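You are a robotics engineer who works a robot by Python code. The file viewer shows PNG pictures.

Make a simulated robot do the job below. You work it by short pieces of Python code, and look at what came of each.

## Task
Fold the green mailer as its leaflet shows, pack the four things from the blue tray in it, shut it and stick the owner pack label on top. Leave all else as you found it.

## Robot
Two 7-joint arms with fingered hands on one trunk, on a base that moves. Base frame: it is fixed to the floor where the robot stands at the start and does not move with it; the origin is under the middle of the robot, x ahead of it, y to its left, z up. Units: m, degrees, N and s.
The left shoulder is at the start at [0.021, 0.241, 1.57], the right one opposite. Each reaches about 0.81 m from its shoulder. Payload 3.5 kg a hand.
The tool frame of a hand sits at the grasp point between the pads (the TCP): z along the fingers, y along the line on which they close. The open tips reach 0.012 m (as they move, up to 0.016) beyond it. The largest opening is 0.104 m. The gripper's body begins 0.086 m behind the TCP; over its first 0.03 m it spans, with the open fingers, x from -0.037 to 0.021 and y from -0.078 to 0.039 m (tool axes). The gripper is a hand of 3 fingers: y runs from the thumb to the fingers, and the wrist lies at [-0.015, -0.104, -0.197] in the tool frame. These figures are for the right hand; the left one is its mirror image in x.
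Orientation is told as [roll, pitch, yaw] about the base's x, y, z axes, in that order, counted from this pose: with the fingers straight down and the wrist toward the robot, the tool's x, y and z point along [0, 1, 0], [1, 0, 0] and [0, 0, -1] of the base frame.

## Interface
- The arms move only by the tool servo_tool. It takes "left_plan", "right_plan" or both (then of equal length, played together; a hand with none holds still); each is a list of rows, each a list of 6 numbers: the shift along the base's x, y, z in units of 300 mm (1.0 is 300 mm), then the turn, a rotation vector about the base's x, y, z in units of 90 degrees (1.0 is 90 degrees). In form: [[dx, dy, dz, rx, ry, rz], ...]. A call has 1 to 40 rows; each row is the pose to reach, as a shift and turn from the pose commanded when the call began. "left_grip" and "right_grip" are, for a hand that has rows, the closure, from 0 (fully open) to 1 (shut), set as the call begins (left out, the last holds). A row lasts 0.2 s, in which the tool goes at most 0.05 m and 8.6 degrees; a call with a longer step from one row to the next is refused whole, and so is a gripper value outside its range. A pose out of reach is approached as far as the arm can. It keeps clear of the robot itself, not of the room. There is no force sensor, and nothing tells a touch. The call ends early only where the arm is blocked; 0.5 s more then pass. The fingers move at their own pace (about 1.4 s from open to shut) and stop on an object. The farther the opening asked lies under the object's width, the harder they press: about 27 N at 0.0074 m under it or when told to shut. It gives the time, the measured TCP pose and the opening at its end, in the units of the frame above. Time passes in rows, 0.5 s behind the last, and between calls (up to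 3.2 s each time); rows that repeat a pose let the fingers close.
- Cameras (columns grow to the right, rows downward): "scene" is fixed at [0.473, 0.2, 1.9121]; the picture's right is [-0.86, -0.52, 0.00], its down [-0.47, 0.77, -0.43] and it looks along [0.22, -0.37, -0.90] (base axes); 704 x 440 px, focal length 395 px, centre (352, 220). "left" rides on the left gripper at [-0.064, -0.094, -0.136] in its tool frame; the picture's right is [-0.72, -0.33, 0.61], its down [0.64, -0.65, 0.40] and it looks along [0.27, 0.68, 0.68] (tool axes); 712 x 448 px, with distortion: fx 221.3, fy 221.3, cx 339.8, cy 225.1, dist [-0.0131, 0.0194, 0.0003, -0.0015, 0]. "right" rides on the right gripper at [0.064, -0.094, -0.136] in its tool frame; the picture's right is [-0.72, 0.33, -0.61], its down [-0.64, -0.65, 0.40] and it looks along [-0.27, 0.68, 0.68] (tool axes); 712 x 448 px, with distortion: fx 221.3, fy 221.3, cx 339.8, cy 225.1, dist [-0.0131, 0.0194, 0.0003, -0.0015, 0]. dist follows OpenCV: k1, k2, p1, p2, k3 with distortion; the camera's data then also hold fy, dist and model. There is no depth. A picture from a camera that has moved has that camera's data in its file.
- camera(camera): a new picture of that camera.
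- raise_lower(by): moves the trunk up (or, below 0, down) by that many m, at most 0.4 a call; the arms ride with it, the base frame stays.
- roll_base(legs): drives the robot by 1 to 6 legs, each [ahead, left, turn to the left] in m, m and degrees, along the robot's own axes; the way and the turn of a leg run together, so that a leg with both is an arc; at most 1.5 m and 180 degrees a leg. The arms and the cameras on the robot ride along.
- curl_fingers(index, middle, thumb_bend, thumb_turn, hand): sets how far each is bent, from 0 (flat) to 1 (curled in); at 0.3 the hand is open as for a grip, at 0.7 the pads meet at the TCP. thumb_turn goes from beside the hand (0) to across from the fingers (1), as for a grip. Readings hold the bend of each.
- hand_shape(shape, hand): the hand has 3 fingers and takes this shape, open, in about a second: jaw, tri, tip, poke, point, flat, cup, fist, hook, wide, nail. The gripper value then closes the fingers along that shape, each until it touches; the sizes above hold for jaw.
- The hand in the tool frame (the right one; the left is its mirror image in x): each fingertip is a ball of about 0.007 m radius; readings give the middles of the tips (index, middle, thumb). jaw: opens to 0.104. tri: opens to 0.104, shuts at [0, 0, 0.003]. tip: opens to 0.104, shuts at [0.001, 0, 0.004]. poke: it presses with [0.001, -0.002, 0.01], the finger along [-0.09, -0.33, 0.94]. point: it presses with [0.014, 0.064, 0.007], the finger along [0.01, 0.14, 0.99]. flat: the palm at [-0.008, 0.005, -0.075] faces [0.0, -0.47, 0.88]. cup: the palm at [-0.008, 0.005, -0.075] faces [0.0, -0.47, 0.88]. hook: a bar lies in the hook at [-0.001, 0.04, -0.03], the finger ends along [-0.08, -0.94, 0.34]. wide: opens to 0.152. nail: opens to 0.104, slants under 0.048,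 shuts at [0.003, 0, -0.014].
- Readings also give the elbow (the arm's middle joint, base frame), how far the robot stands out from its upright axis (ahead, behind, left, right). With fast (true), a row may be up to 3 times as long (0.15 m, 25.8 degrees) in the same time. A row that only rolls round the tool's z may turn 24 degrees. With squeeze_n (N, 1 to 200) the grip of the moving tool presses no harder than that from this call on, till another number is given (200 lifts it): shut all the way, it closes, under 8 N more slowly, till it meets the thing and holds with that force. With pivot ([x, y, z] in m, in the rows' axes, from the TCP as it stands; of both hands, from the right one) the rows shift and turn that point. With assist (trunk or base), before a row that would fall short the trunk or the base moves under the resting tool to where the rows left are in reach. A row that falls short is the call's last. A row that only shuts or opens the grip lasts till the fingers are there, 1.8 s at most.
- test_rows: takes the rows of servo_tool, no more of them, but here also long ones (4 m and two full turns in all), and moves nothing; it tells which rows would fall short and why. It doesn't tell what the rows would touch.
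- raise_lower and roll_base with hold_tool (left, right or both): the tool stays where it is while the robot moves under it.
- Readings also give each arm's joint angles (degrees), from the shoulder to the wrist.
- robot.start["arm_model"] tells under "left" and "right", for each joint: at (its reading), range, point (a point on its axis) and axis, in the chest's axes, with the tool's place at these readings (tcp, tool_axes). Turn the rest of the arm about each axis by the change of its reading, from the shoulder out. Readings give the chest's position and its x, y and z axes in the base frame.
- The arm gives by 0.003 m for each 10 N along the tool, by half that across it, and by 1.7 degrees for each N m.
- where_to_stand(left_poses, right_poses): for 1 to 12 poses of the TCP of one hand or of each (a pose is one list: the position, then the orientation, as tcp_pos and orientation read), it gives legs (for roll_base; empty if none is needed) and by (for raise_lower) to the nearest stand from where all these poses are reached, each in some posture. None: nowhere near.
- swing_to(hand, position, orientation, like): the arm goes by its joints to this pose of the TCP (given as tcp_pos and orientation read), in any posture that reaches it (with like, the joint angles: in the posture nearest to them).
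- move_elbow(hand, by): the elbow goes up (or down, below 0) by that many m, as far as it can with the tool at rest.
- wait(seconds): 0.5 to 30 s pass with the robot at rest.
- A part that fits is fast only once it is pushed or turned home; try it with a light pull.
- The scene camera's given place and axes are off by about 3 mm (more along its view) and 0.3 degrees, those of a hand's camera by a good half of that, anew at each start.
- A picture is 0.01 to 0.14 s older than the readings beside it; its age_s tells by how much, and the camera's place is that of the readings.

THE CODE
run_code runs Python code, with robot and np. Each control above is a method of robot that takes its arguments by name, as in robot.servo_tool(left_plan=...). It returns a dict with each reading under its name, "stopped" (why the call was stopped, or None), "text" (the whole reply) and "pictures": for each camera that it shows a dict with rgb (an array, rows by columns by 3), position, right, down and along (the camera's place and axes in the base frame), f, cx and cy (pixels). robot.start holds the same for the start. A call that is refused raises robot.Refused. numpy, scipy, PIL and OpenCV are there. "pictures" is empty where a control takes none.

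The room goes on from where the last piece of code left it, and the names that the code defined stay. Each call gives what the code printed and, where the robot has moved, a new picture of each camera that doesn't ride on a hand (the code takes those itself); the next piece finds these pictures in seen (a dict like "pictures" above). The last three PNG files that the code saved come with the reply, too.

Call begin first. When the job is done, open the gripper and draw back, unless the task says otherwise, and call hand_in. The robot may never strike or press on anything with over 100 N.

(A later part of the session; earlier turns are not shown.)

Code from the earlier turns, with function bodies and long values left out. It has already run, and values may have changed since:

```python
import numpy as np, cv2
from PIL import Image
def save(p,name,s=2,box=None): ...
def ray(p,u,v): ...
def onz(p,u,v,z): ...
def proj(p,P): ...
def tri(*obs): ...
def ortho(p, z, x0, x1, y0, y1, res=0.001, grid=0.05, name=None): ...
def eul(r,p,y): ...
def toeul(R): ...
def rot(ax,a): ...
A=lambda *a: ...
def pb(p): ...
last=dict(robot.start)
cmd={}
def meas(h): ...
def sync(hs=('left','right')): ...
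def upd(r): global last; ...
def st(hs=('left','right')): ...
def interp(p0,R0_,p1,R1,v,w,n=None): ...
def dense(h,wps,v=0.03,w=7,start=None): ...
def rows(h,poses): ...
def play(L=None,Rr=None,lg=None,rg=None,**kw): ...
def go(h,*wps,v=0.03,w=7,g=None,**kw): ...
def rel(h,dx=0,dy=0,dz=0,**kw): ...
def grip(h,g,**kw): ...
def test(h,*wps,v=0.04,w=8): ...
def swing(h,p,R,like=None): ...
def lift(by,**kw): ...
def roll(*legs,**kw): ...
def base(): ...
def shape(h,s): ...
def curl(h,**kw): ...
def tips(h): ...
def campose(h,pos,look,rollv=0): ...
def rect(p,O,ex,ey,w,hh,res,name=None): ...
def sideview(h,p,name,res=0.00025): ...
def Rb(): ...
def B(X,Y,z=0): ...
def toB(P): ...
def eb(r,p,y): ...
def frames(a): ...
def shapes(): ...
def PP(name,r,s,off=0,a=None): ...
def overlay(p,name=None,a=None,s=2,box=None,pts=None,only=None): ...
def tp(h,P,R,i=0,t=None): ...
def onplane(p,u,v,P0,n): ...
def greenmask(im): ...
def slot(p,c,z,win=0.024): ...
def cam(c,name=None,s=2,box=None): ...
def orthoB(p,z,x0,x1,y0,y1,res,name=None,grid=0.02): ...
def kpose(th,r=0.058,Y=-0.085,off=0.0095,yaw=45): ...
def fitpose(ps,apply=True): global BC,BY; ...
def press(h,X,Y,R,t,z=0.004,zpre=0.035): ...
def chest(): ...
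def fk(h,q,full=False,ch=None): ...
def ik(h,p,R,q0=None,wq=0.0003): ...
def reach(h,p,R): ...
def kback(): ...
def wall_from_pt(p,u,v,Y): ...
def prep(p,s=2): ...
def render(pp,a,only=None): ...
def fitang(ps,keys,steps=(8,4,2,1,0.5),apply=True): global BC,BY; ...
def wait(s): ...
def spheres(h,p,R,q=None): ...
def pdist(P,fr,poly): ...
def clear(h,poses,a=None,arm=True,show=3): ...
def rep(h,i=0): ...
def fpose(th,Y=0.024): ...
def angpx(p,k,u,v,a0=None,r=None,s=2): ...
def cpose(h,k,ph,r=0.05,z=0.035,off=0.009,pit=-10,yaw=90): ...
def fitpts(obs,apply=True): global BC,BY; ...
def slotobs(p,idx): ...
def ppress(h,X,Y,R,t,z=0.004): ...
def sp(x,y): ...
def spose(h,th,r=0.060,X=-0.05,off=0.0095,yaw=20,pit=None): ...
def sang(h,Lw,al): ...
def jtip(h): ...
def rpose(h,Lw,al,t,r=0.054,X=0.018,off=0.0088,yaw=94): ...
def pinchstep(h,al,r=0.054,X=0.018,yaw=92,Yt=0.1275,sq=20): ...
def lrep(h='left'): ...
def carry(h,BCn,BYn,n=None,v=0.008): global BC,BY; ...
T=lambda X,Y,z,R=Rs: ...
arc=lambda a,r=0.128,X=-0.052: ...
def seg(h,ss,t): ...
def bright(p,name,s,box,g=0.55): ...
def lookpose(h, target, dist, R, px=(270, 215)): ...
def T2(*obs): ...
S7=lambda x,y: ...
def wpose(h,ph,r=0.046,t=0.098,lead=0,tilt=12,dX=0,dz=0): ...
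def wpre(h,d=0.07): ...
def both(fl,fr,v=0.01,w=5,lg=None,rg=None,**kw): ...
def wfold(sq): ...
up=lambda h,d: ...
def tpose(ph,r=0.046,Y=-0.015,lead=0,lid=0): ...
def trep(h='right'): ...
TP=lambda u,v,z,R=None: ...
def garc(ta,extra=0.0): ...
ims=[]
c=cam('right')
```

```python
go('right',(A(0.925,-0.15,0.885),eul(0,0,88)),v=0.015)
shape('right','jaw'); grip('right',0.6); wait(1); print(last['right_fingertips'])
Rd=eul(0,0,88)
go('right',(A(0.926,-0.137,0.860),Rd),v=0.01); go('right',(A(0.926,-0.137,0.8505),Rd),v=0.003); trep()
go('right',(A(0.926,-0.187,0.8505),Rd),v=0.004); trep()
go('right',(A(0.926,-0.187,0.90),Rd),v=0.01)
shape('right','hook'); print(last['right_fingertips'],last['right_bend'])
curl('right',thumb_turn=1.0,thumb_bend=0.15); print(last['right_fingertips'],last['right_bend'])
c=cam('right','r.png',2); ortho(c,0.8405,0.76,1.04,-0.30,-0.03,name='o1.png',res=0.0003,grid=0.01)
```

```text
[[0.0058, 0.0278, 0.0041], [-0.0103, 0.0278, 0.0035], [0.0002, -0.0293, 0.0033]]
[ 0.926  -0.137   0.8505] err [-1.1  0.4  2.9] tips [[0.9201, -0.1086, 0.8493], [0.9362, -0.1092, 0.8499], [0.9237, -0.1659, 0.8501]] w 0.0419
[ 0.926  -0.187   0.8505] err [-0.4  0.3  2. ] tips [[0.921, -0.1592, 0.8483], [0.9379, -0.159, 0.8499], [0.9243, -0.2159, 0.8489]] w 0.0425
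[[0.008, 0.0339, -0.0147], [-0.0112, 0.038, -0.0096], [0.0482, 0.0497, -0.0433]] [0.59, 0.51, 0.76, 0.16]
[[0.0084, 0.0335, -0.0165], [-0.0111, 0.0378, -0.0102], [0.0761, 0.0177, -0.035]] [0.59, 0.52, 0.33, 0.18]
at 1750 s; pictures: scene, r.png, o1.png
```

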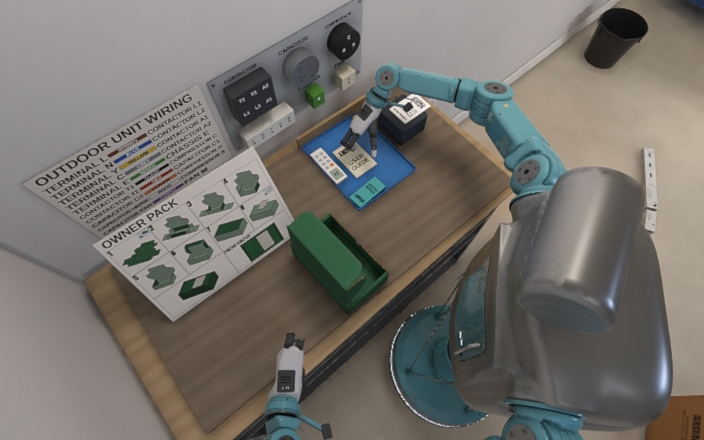

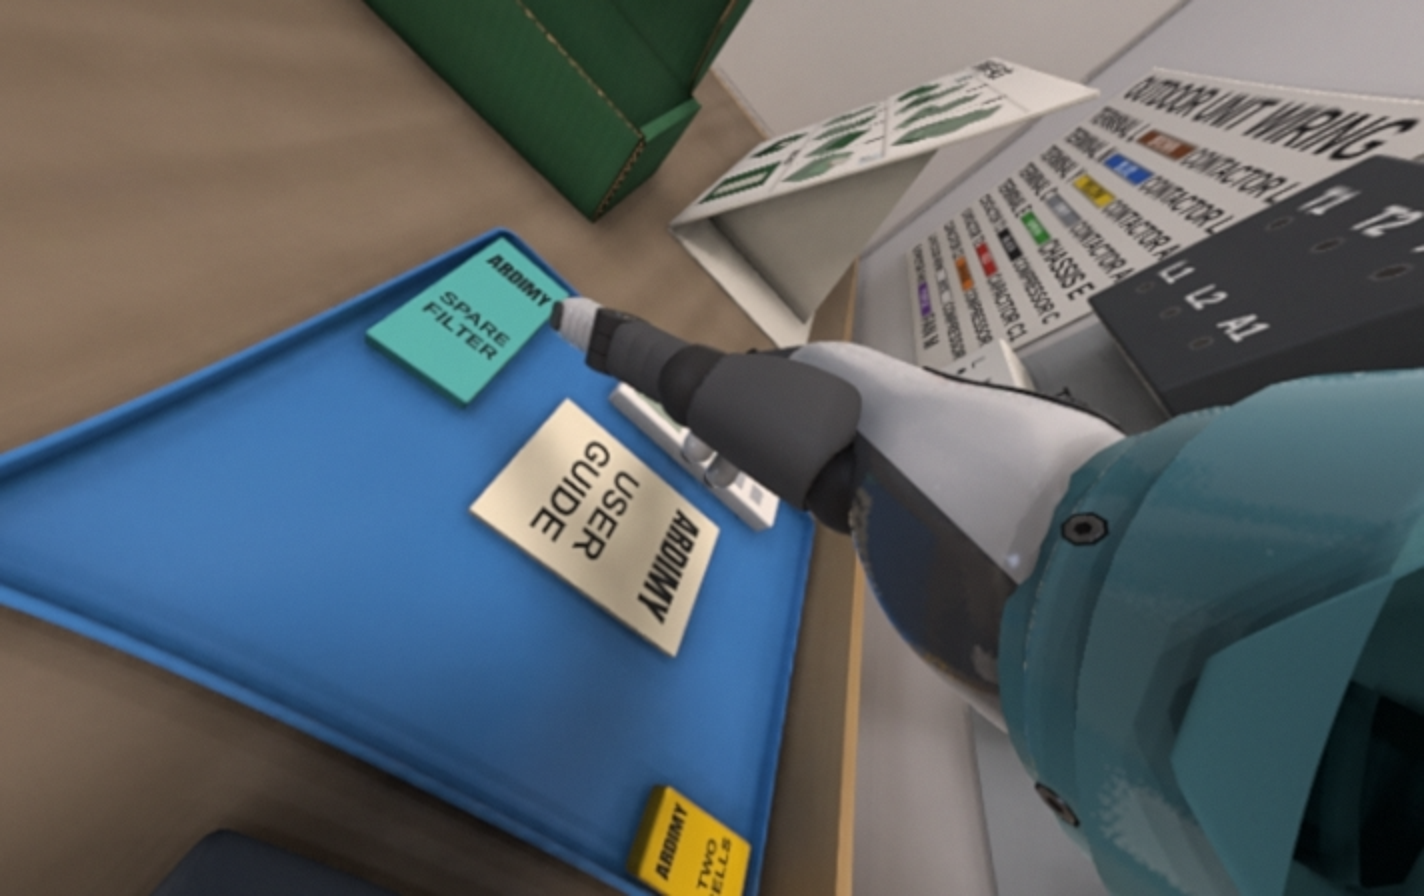

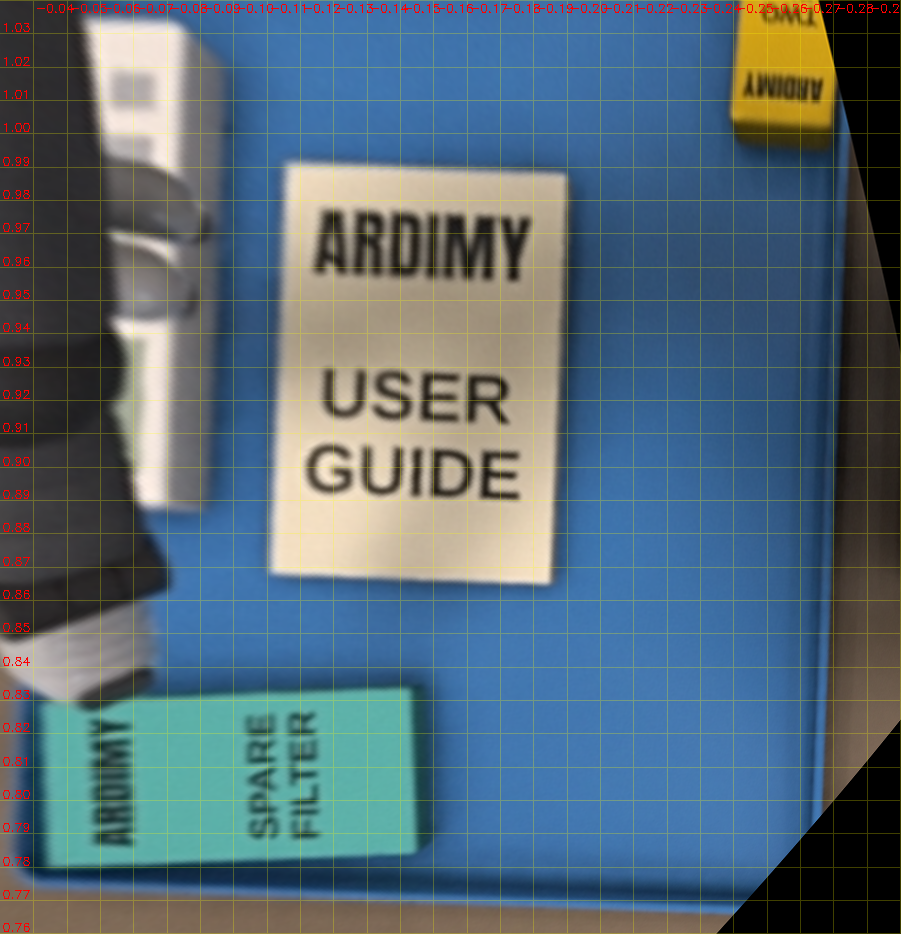

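```python
shape('right','jaw'); grip('right',0.05,squeeze_n=200); wait(1); print(last['right_fingertips'])
tj=jtip('right')
go('right',tp('right',A(0.928,-0.1045,0.868),Rd,t=tj),v=0.01); trep()
go('right',tp('right',A(0.928,-0.1045,0.8452),Rd,t=tj),v=0.005); trep()
go('right',tp('right',A(0.927,-0.134,0.8452),Rd,t=tj),v=0.004); trep()
go('right',tp('right',A(0.927,-0.130,0.85),Rd,t=tj),tp('right',A(0.927,-0.130,0.895),Rd,t=tj),v=0.01)
shape('right','hook'); print(last['right_fingertips'],last['right_bend'])
for k in range(2):
    curl('right',thumb_turn=1.0,thumb_bend=0.15); print(last['right_fingertips'],last['right_bend'])
c=cam('right','r.png',2); ortho(c,0.8405,0.76,1.04,-0.30,-0.03,name='o1.png',res=0.0003,grid=0.01)
```

```text
[[0.0058, 0.0565, 0.0021], [-0.0111, 0.057, 0.0037], [-0.0003, -0.0563, 0.0025]]
[ 0.9234 -0.1611  0.8709] err [-0.7  0.7 -1. ] tips [[0.9188, -0.1038, 0.8678], [0.9357, -0.1038, 0.8662], [0.9211, -0.2167, 0.8674]] w 0.0939
[ 0.9234 -0.1611  0.8481] err [-0.1 -0.1  0.6] tips [[0.9194, -0.1046, 0.8466], [0.9363, -0.1047, 0.845], [0.9217, -0.2176, 0.8462]] w 0.0939
[ 0.9224 -0.1906  0.8481] err [-0.2 -0.7  0.2] tips [[0.9182, -0.1347, 0.8461], [0.9351, -0.1348, 0.8445], [0.9206, -0.2476, 0.8459]] w 0.0939
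[[0.0087, 0.0351, -0.0145], [-0.0096, 0.0391, -0.0086], [0.0486, 0.0493, -0.0401]] [0.57, 0.5, 0.74, 0.15]
[[0.0076, 0.0325, -0.0155], [-0.0092, 0.0369, -0.0098], [0.0801, -0.0283, -0.0247]] [0.59, 0.52, 0.32, 0.35]
[[0.0076, 0.0325, -0.0155], [-0.0092, 0.0369, -0.0098], [0.0346, -0.0702, -0.0077]] [0.59, 0.52, 0.23, 0.76]
at 1763 s; pictures: scene, r.png, o1.png
```

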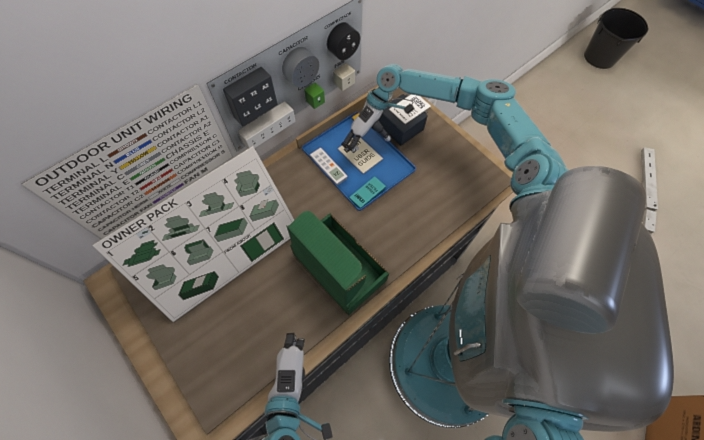

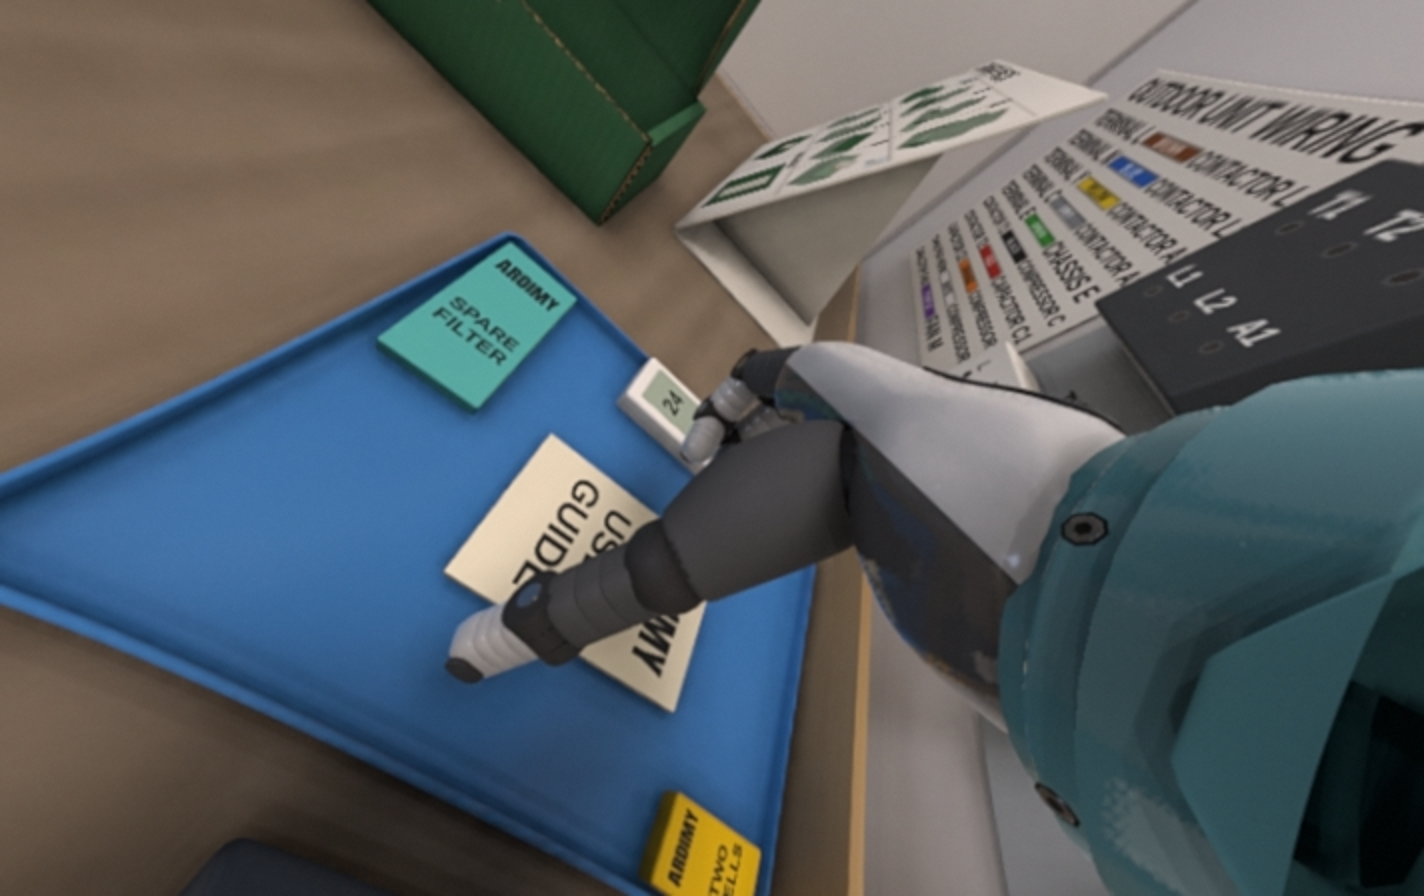

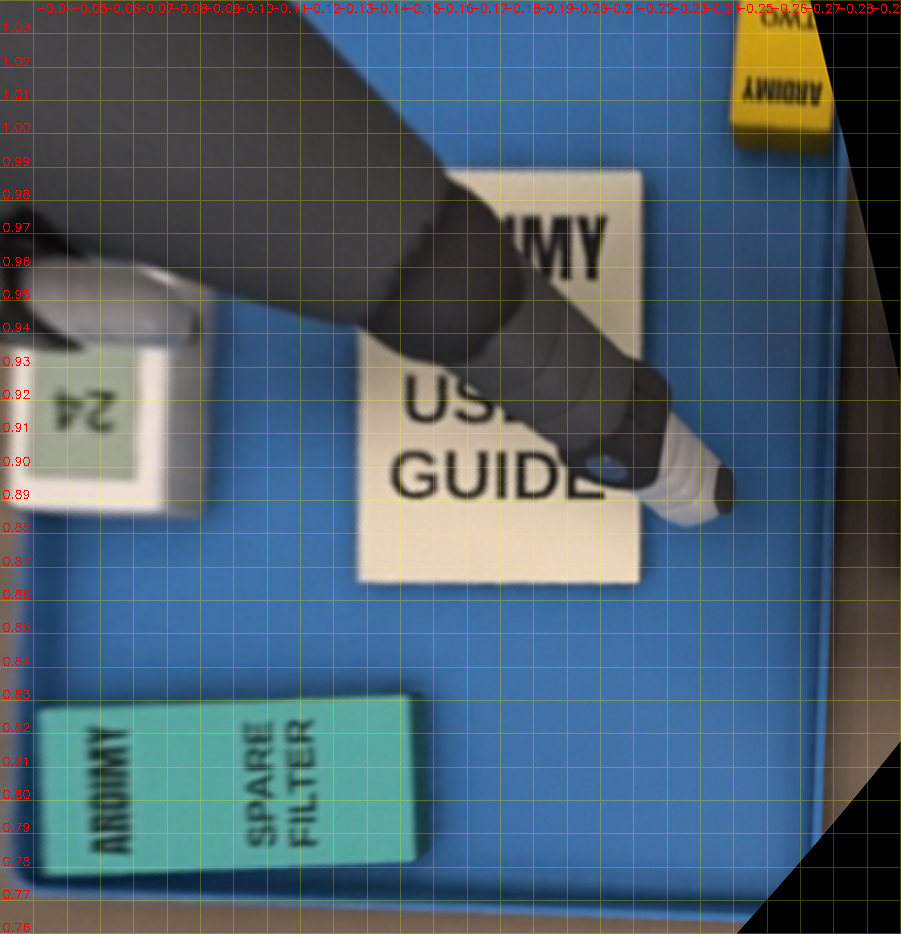

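```python
st(); rep('right'); print(last['right_fingertips'], last['right_bend'])
p=cam('scene','s.png',2); q=cam('right','r.png',2)
o=ortho(p,0.84,0.72,1.12,-0.5,0.05,res=0.0007,name='o.png')
```

```text
left pos [0.5608 0.3363 0.9987] rpy [ -0.2 -35.4 -40.2] err mm [-0.6  0.1 -1.7] deg 0.0 w 0.0 J [36.4, 32.8, -15.9, 93.9, 100.6, -72.1, -56.9] elb [0.18 0.37 1.01]
right pos [ 0.9206 -0.1864  0.8978] rpy [ 0.   0.1 88.1] err mm [-1.8  0.2 -0.1] deg 0.1 w 0.0925 J [38.8, 69.4, -33.5, 69.8, 107.4, -67.4, -67.5] elb [ 0.68 -0.4   1.13]
right err [-0.3 -1.8 -0.1] tip [0.2774 0.2267 0.0822] [0.0076, 0.0325, -0.0155] [0.59, 0.52, 0.23, 0.76]
[[0.0076, 0.0325, -0.0155], [-0.0092, 0.0369, -0.0098], [0.0346, -0.0702, -0.0077]] [0.59, 0.52, 0.23, 0.76]
at 1763 s; pictures: s.png, r.png, o.png
```

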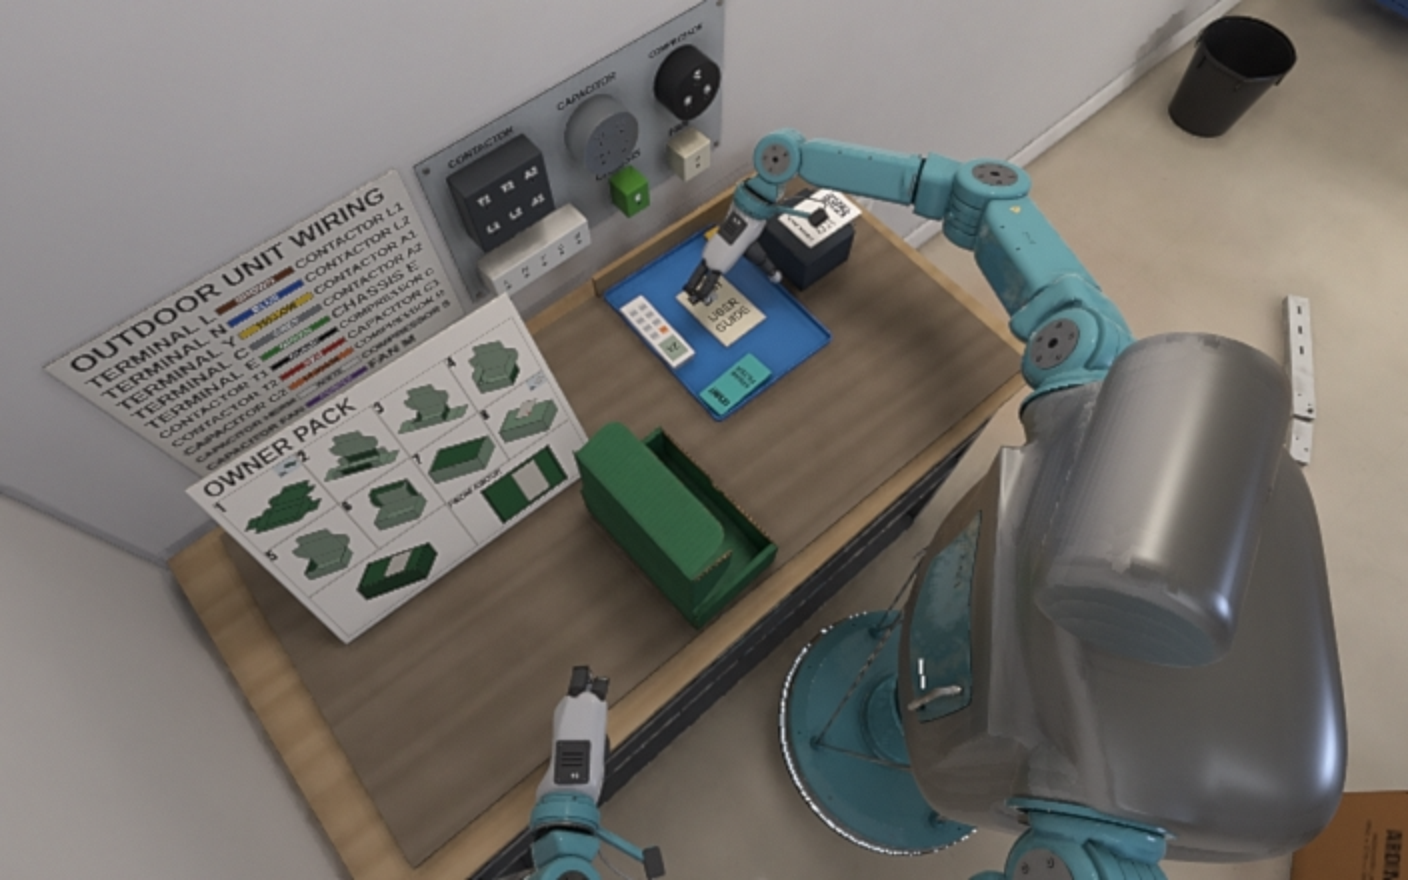

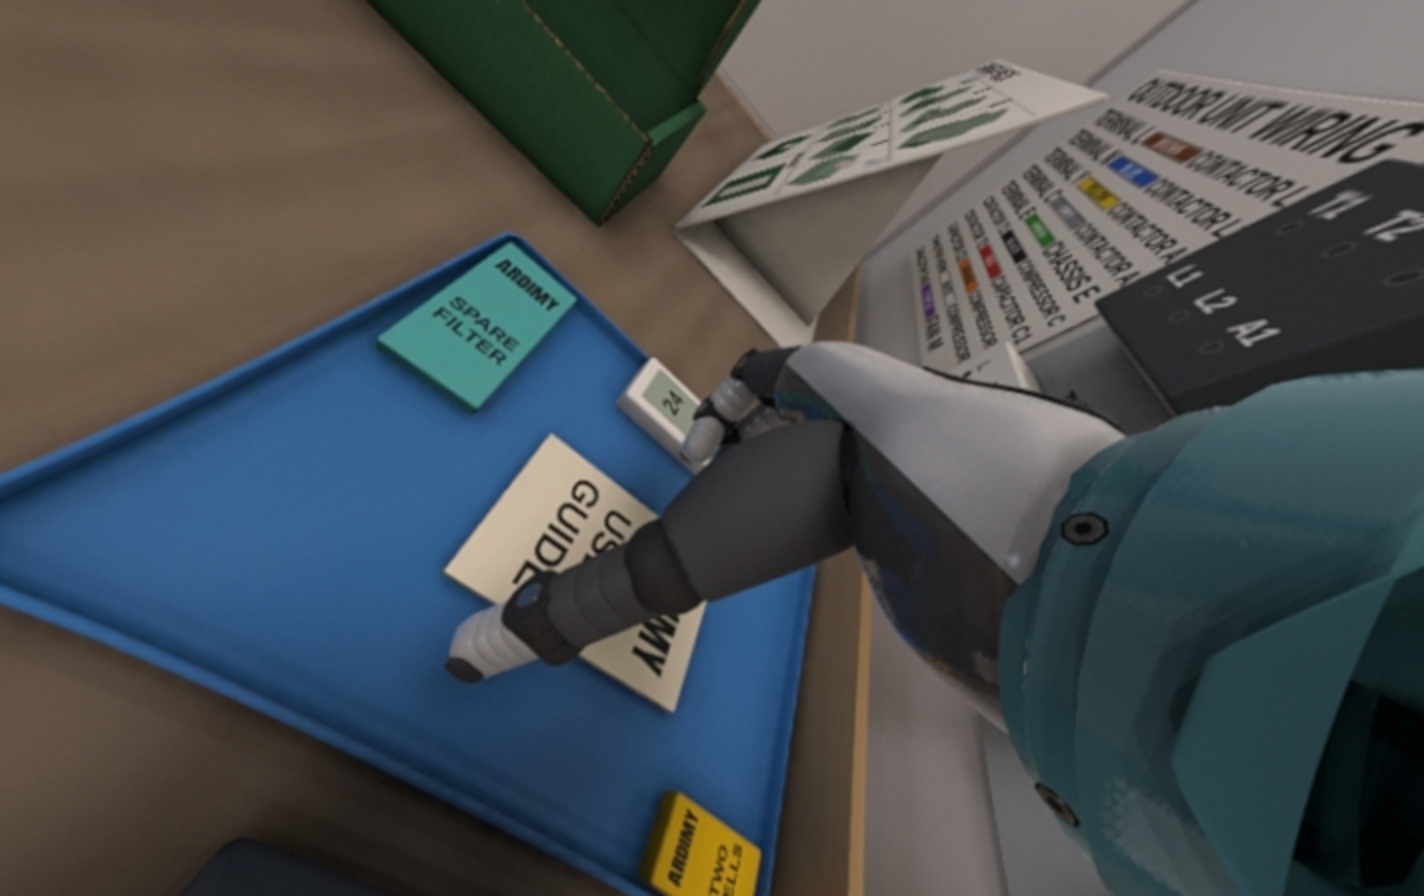

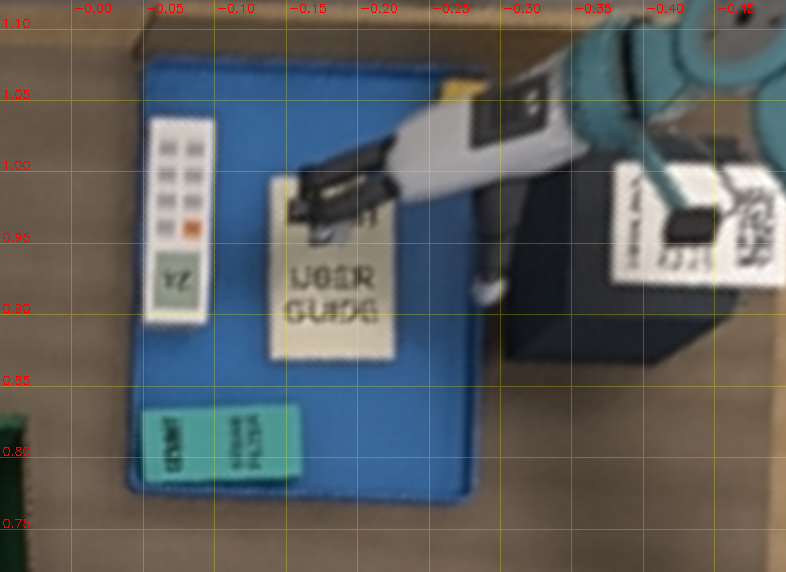

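```python
for i in range(2):
    curl('right',thumb_turn=1.0,thumb_bend=0.15); print(last['right_fingertips'], last['right_bend'])
for tb in (0.3,0.3,0.4,0.4):
    curl('right',thumb_turn=1.0,thumb_bend=tb); print(tb,last['right_fingertips'], last['right_bend'])
q=cam('right','r.png',2)
```

```text
[[0.0076, 0.0325, -0.0155], [-0.0092, 0.0369, -0.0098], [0.0004, -0.0725, -0.0049]] [0.59, 0.52, 0.09, 0.97]
[[0.0076, 0.0325, -0.0155], [-0.0092, 0.0369, -0.0098], [0.0004, -0.0725, -0.0049]] [0.59, 0.52, 0.09, 0.97]
0.3 [[0.0076, 0.0325, -0.0155], [-0.0092, 0.0369, -0.0098], [-0.0004, -0.0596, 0.001]] [0.59, 0.52, 0.34, 0.98]
0.3 [[0.0076, 0.0325, -0.0155], [-0.0092, 0.0369, -0.0098], [-0.0004, -0.0596, 0.001]] [0.59, 0.52, 0.34, 0.98]
0.4 [[0.0076, 0.0325, -0.0155], [-0.0092, 0.0369, -0.0098], [0.0005, -0.0467, 0.0034]] [0.59, 0.52, 0.4, 0.99]
0.4 [[0.0076, 0.0325, -0.0155], [-0.0092, 0.0369, -0.0098], [0.0005, -0.0467, 0.0034]] [0.59, 0.52, 0.4, 0.99]
at 1768 s; pictures: scene, r.png
```

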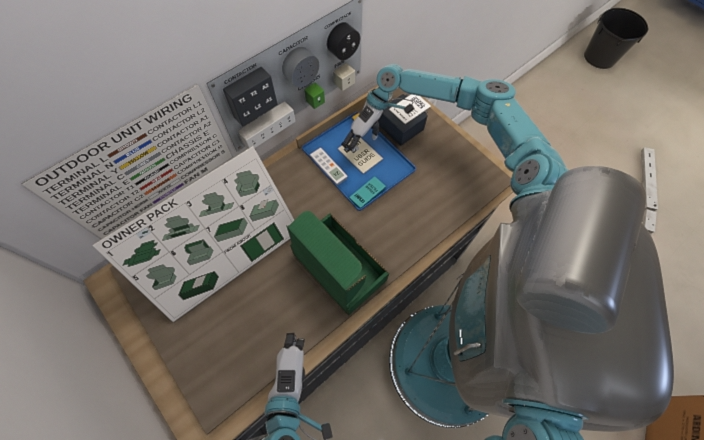

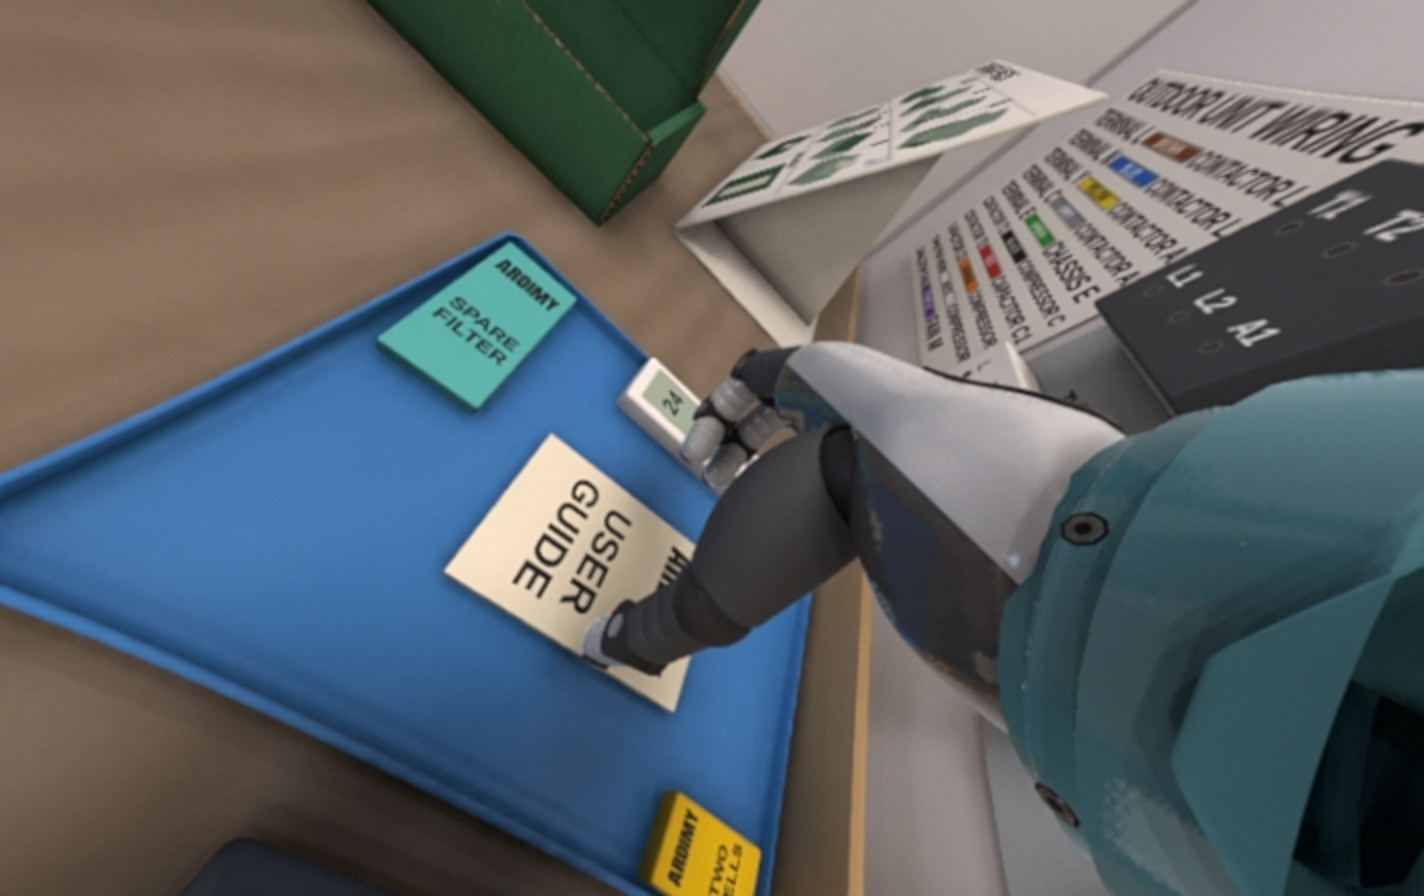

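```python
for tb in (0.15,0.15,0.2):
    curl('right',thumb_turn=1.0,thumb_bend=tb); print(tb,last['right_fingertips'], last['right_bend'])
Rh=eul(0,5.5,93)
TM=np.array(last['right_fingertips'][1])
print(test('right',tp('right',(0.927,-0.126,0.87),Rh,t=TM),tp('right',(0.927,-0.126,0.844),Rh,t=TM)))
go('right',tp('right',(0.927,-0.126,0.862),Rh,t=TM),v=0.015,squeeze_n=7)
st('right'); print(tips('right').round(4))
q=cam('right','r.png',2); p=cam('scene','s.png',4,(300,100,440,220))
```

```text
0.15 [[0.0076, 0.0325, -0.0155], [-0.0092, 0.0369, -0.0098], [0.0013, -0.071, -0.003]] [0.59, 0.52, 0.1, 0.97]
0.15 [[0.0076, 0.0325, -0.0155], [-0.0092, 0.0369, -0.0098], [0.0005, -0.0689, -0.0022]] [0.59, 0.52, 0.25, 0.96]
0.2 [[0.0076, 0.0325, -0.0155], [-0.0092, 0.0369, -0.0098], [-0.0002, -0.068, -0.0029]] [0.59, 0.52, 0.26, 0.97]
every row is in reach
right fingertips at the last pose, as now bent (base frame): [[0.826, -0.402, 0.85], [0.845, -0.403, 0.844], [0.808, -0.503, 0.846]]
right pos [ 0.9196 -0.1638  0.8563] rpy [-0.3  5.6 93.2] err mm [-0.2  0.3  0.5] deg 0.4 w 0.0874 J [44.0, 61.5, -38.2, 65.0, 97.9, -69.5, -69.2] elb [ 0.69 -0.37  1.1 ]
[[ 0.91   -0.1305  0.8685]
 [ 0.9266 -0.1257  0.8625]
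 [ 0.9235 -0.2311  0.8658]]
at 1772 s; pictures: scene, r.png, s.png
```

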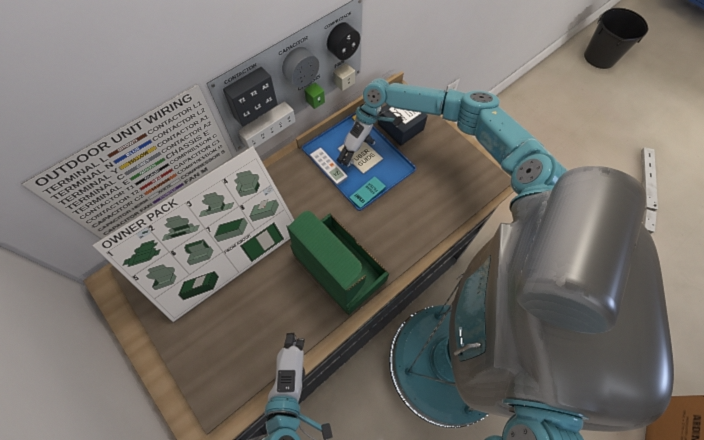

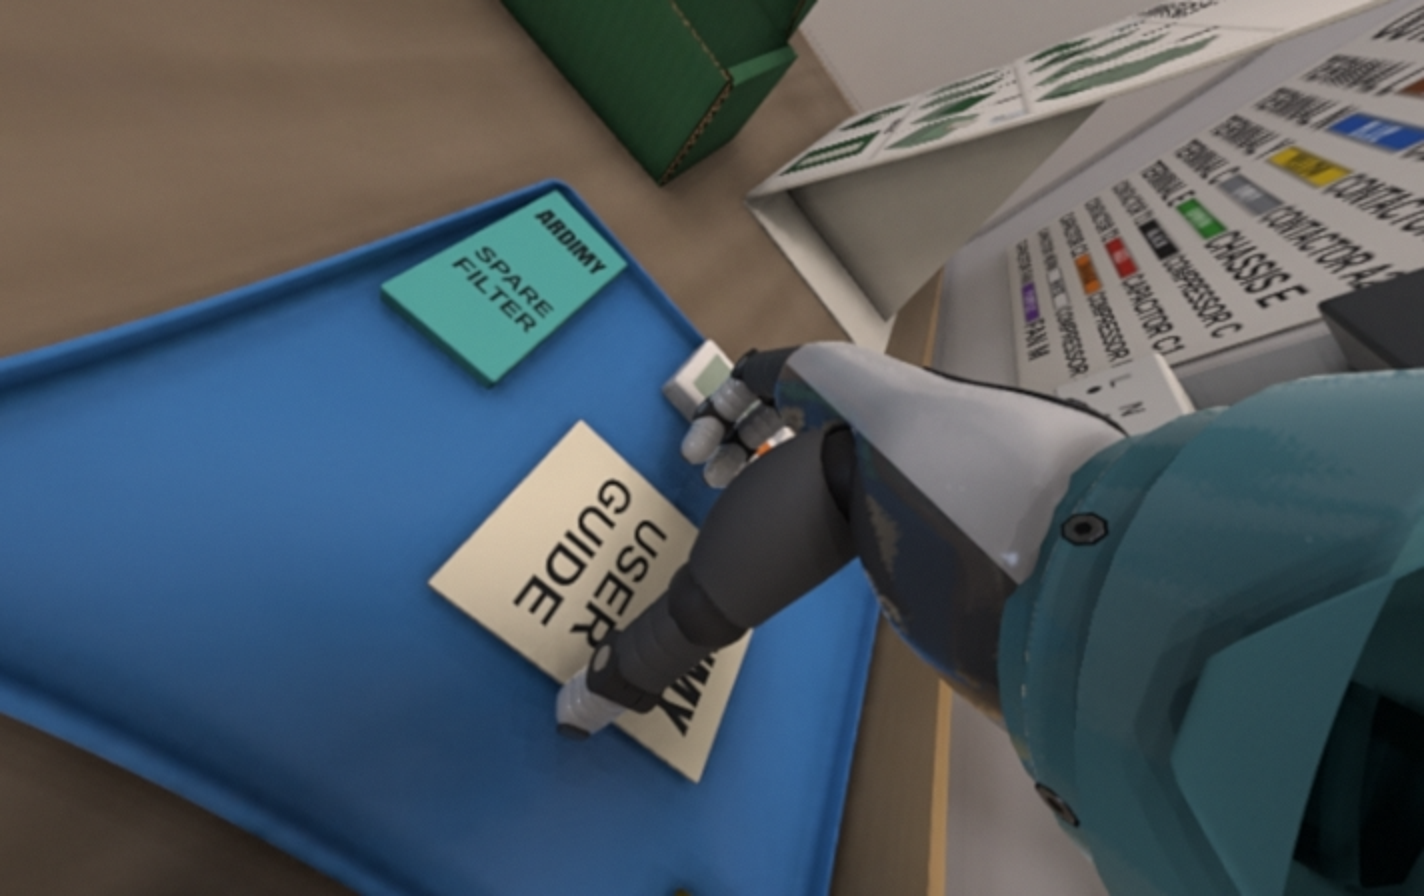

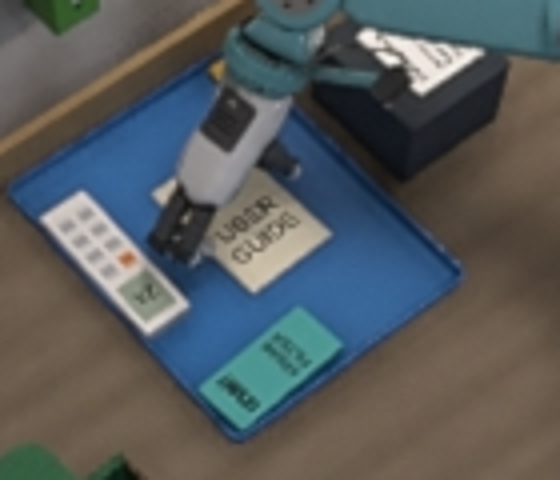

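```python
def o2(q,x,y,z): return onz(q,x/2-0.25,y/2-0.25,z).round(4)
for xy in [(581,421),(429,583),(698,781)]: print(o2(q,*xy,0.8405))
Rh=eul(0,4.6,93)
go('right',tp('right',(0.927,-0.126,0.849),Rh,t=TM),v=0.006)
st('right'); print(tips('right').round(4))
go('right',tp('right',(0.927,-0.126,0.8435),Rh,t=TM),v=0.003)
st('right'); print(tips('right').round(4), last['right_fingertips'])
q=cam('right','r.png',3,(190,150,420,420))
```

```text
[ 0.8676 -0.1391  0.8405]
[ 0.8672 -0.2217  0.8405]
[ 0.9891 -0.2216  0.8405]
right pos [ 0.9186 -0.1634  0.842 ] rpy [-0.2  4.8 93.2] err mm [-1.2  0.6 -0.2] deg 0.4 w 0.087 J [42.7, 60.3, -37.8, 62.9, 98.5, -68.4, -71.6] elb [ 0.69 -0.36  1.1 ]
[[ 0.9091 -0.1302  0.8547]
 [ 0.9257 -0.1254  0.8487]
 [ 0.9229 -0.2299  0.8494]]
right pos [ 0.9199 -0.1645  0.8356] rpy [-0.3  4.9 93.2] err mm [ 0.1 -0.5 -1.1] deg 0.5 w 0.0866 J [42.5, 59.8, -37.9, 62.1, 98.3, -68.1, -72.2] elb [ 0.69 -0.36  1.1 ]
[[ 0.9104 -0.1312  0.8482]
 [ 0.9269 -0.1264  0.8423]
 [ 0.9225 -0.2305  0.8424]] [[0.0076, 0.0325, -0.0155], [-0.0092, 0.0369, -0.0098], [0.0011, -0.0664, -0.0011]]
at 1774 s; pictures: scene, r.png
```

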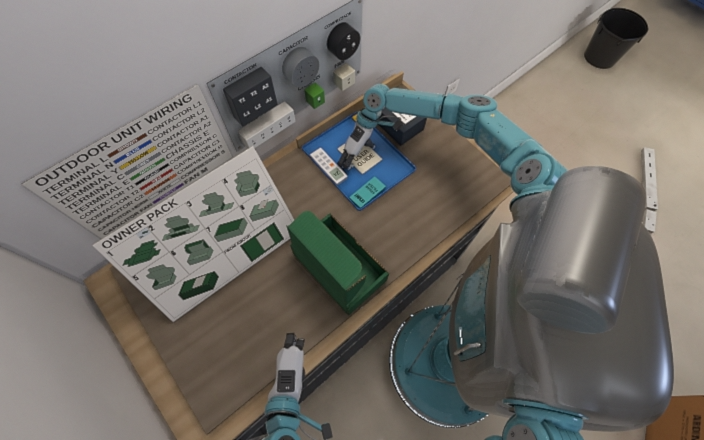

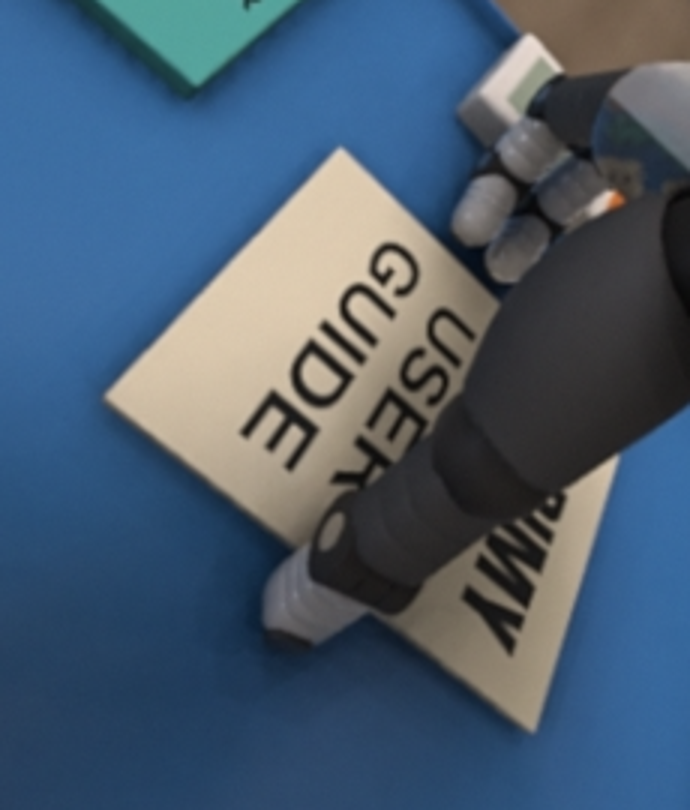

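```python
for z in (0.8425,0.8415,0.8405):
    go('right',tp('right',(0.927,-0.126,z),Rh,t=TM),v=0.003)
    p_,R_=meas('right'); print(z,((p_-cmd['right'][0])*1000).round(1),toeul(R_).round(1),tips('right').round(4)[1:].tolist(), last['right_fingertips'][1:])
q=cam('right','r.png',4,(230,170,400,400))
```

```text
0.8425 [ 0.6 -0.8 -0.3] [-0.   4.7 93.2] [[0.9274, -0.1268, 0.8421], [0.9272, -0.2303, 0.8417]] [[-0.0092, 0.0369, -0.0098], [-0.0032, -0.066, -0.0009]]
0.8415 [-0.6  0.3  1.2] [ 0.   4.6 93.2] [[0.9262, -0.1256, 0.8427], [0.926, -0.2291, 0.8421]] [[-0.0092, 0.0369, -0.0098], [-0.0032, -0.066, -0.0009]]
0.8405 [-0.7  0.4  2.1] [ 0.1  4.6 93.2] [[0.9262, -0.1255, 0.8426], [0.926, -0.229, 0.842]] [[-0.0092, 0.0369, -0.0098], [-0.0032, -0.066, -0.0009]]
at 1776 s; pictures: scene, r.png
```

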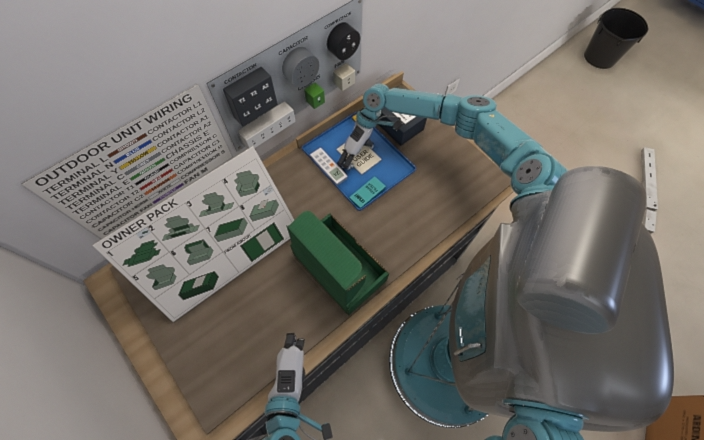

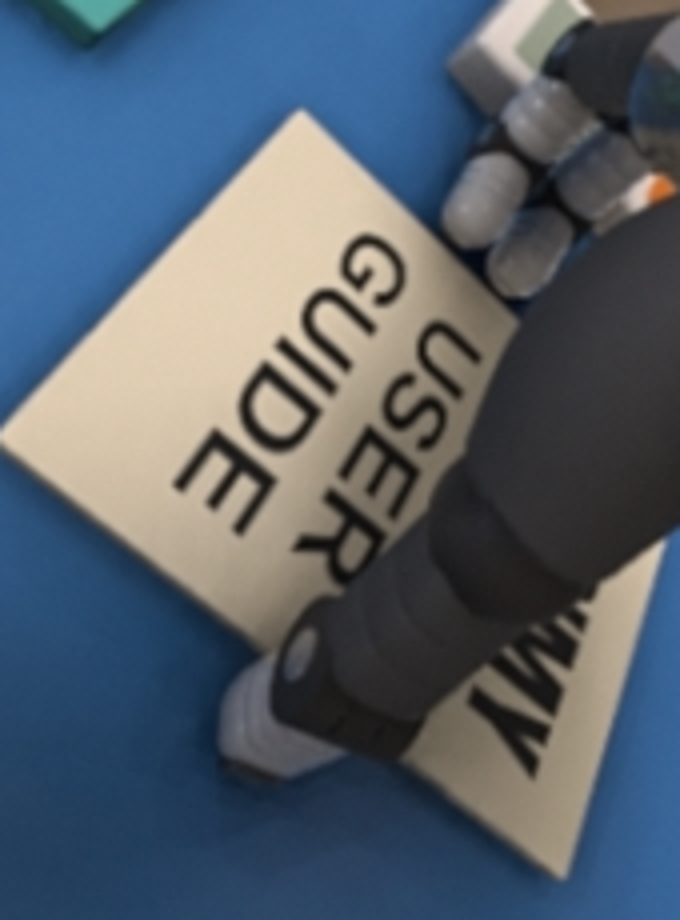

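```python
def sr():
    p_,R_=meas('right'); print('err',((p_-cmd['right'][0])*1000).round(1),toeul(R_).round(1),tips('right').round(4).tolist(), last['right_fingertips'], last['right_bend'])
Rh=eul(0,5.6,93)
go('right',tp('right',(0.927,-0.127,0.8412),Rh,t=TM),v=0.003); sr()
for tb in (0.28,0.34):
    curl('right',thumb_bend=tb); sr()
q=cam('right','r.png',4,(230,170,400,400))
```

```text
err [1.  0.7 1.1] [-0.1  5.3 93. ] [[0.9114, -0.131, 0.8485], [0.928, -0.1263, 0.8425], [0.9272, -0.2279, 0.8425]] [[0.0076, 0.0325, -0.0155], [-0.0092, 0.0369, -0.0098], [-0.003, -0.0641, -0.0005]] [0.59, 0.52, 0.38, 0.99]
err [1.  0.6 1.2] [-0.1  5.3 93.1] [[0.9113, -0.1312, 0.8486], [0.9279, -0.1264, 0.8426], [0.9308, -0.2272, 0.8432]] [[0.0076, 0.0325, -0.0155], [-0.0092, 0.0369, -0.0098], [-0.0066, -0.0635, -0.0011]] [0.59, 0.52, 0.12, 1.0]
err [ 1.6 -3.2  1.9] [-0.3  6.  93. ] [[0.9119, -0.1348, 0.8489], [0.9292, -0.129, 0.8433], [0.9292, -0.2274, 0.8422]] [[0.0076, 0.0325, -0.0155], [-0.0099, 0.038, -0.0104], [-0.0047, -0.0597, 0.001]] [0.59, 0.52, 0.31, 1.0]
at 1779 s; pictures: scene, r.png
```

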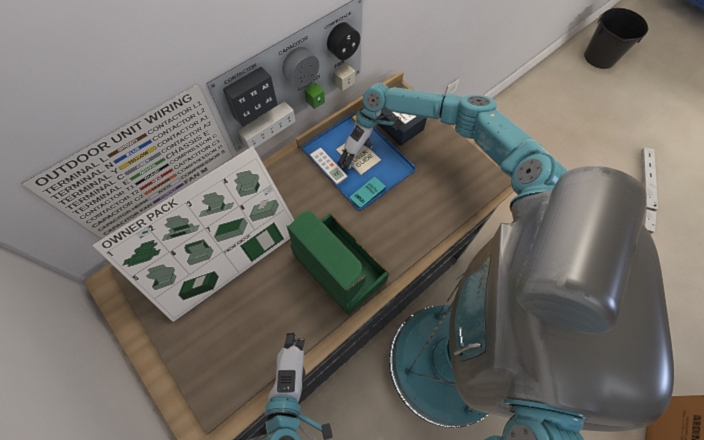

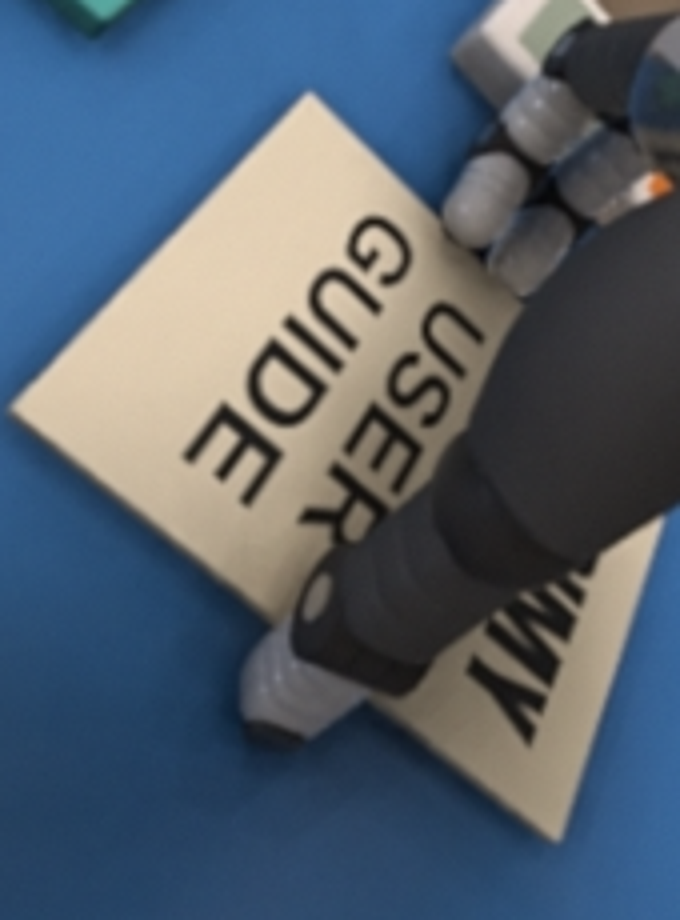

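```python
TT=np.array(last['right_fingertips'][2]); PT=A(0.9285,-0.2265,0.841)
go('right',tp('right',PT,eul(0,5.8,93),t=TT),v=0.002); sr()
go('right',tp('right',PT,eul(0,0,93),t=TT),v=0.002,w=0.7); sr()
q=cam('right','r.png',4,(210,170,400,400))
for xy in [(581,421)]: pass
def gpts(q,pts,z=0.8405):
    return [(proj(q,np.array(p_))).round(1) for p_ in pts]
print(gpts(q,[(0.8675,-0.137,0.8405),(0.867,-0.22,0.8405)]))
```

```text
err [ 0.2 -0.5 -0.2] [-0.3  6.  93. ] [[0.9114, -0.1343, 0.8478], [0.9287, -0.1285, 0.8422], [0.9294, -0.2253, 0.8405]] [[0.0076, 0.0325, -0.0155], [-0.0099, 0.038, -0.0104], [-0.0055, -0.058, 0.0014]] [0.59, 0.51, 0.33, 1.0]
err [ 0.3 -0.8  1.9] [-0.5  0.5 93.1] [[0.9115, -0.1357, 0.859], [0.9287, -0.1293, 0.8541], [0.9298, -0.2257, 0.8422]] [[0.0076, 0.0325, -0.0155], [-0.0099, 0.038, -0.0104], [-0.0056, -0.0582, 0.0023]] [0.59, 0.51, 0.33, 1.0]
[array([299. , 201.5]), array([227.1, 279.5])]
at 1782 s; pictures: scene, r.png
```

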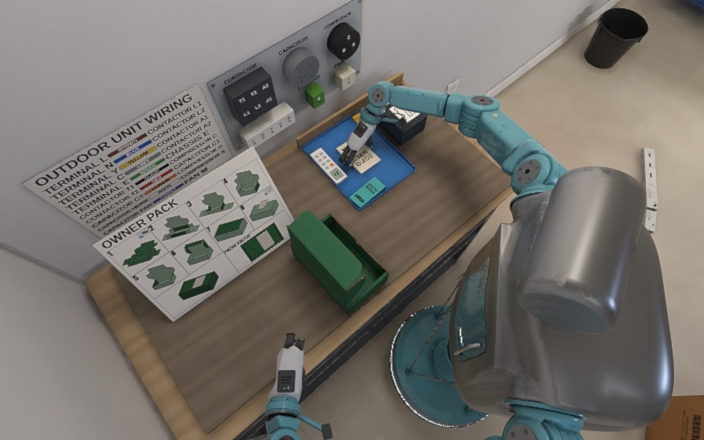

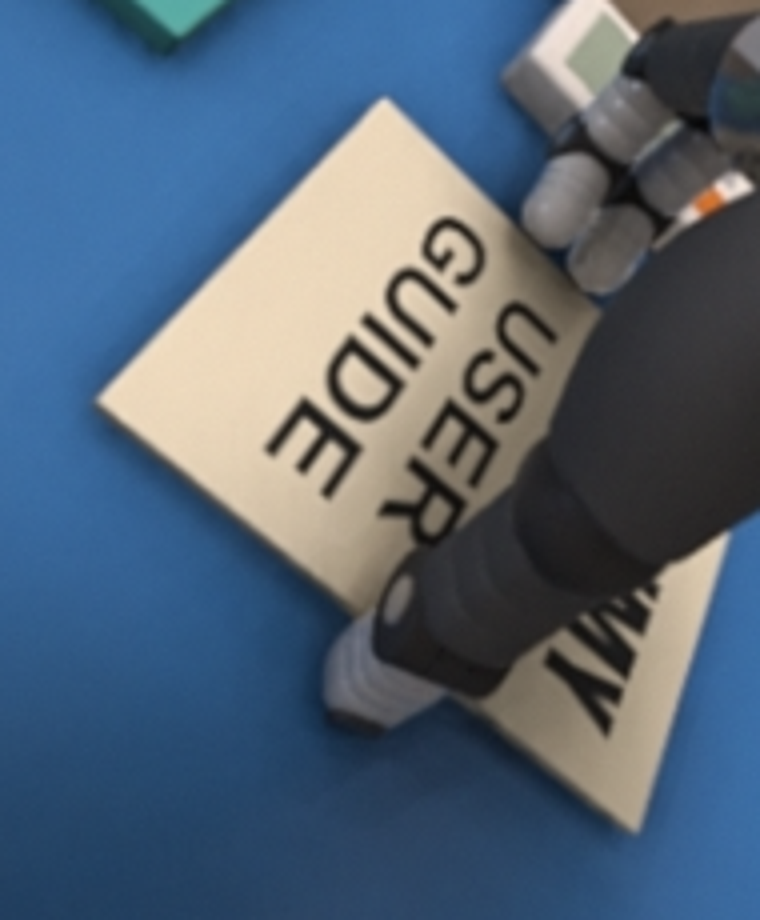

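```python
R2=eul(0,-10.5,93)
go('right',tp('right',A(0.9285,-0.2255,0.8415),R2,t=TT),v=0.004,w=1.5); sr()
q1=cam('right','r1.png',3,(180,140,420,400))
print(gpts(q1,[(0.8675,-0.137,0.8405),(0.867,-0.22,0.8405)]))
```

```text
err [ 2.3 -1.5  1.7] [ -0.1 -10.   93.1] [[0.9139, -0.1399, 0.876], [0.9316, -0.1333, 0.8713], [0.9295, -0.2234, 0.8428]] [[0.0076, 0.0325, -0.0155], [-0.0104, 0.0373, -0.0099], [-0.0034, -0.0562, 0.0026]] [0.59, 0.52, 0.32, 1.0]
[array([287.2, 211.1]), array([222.7, 280.3])]
at 1783 s; pictures: scene, r1.png
```

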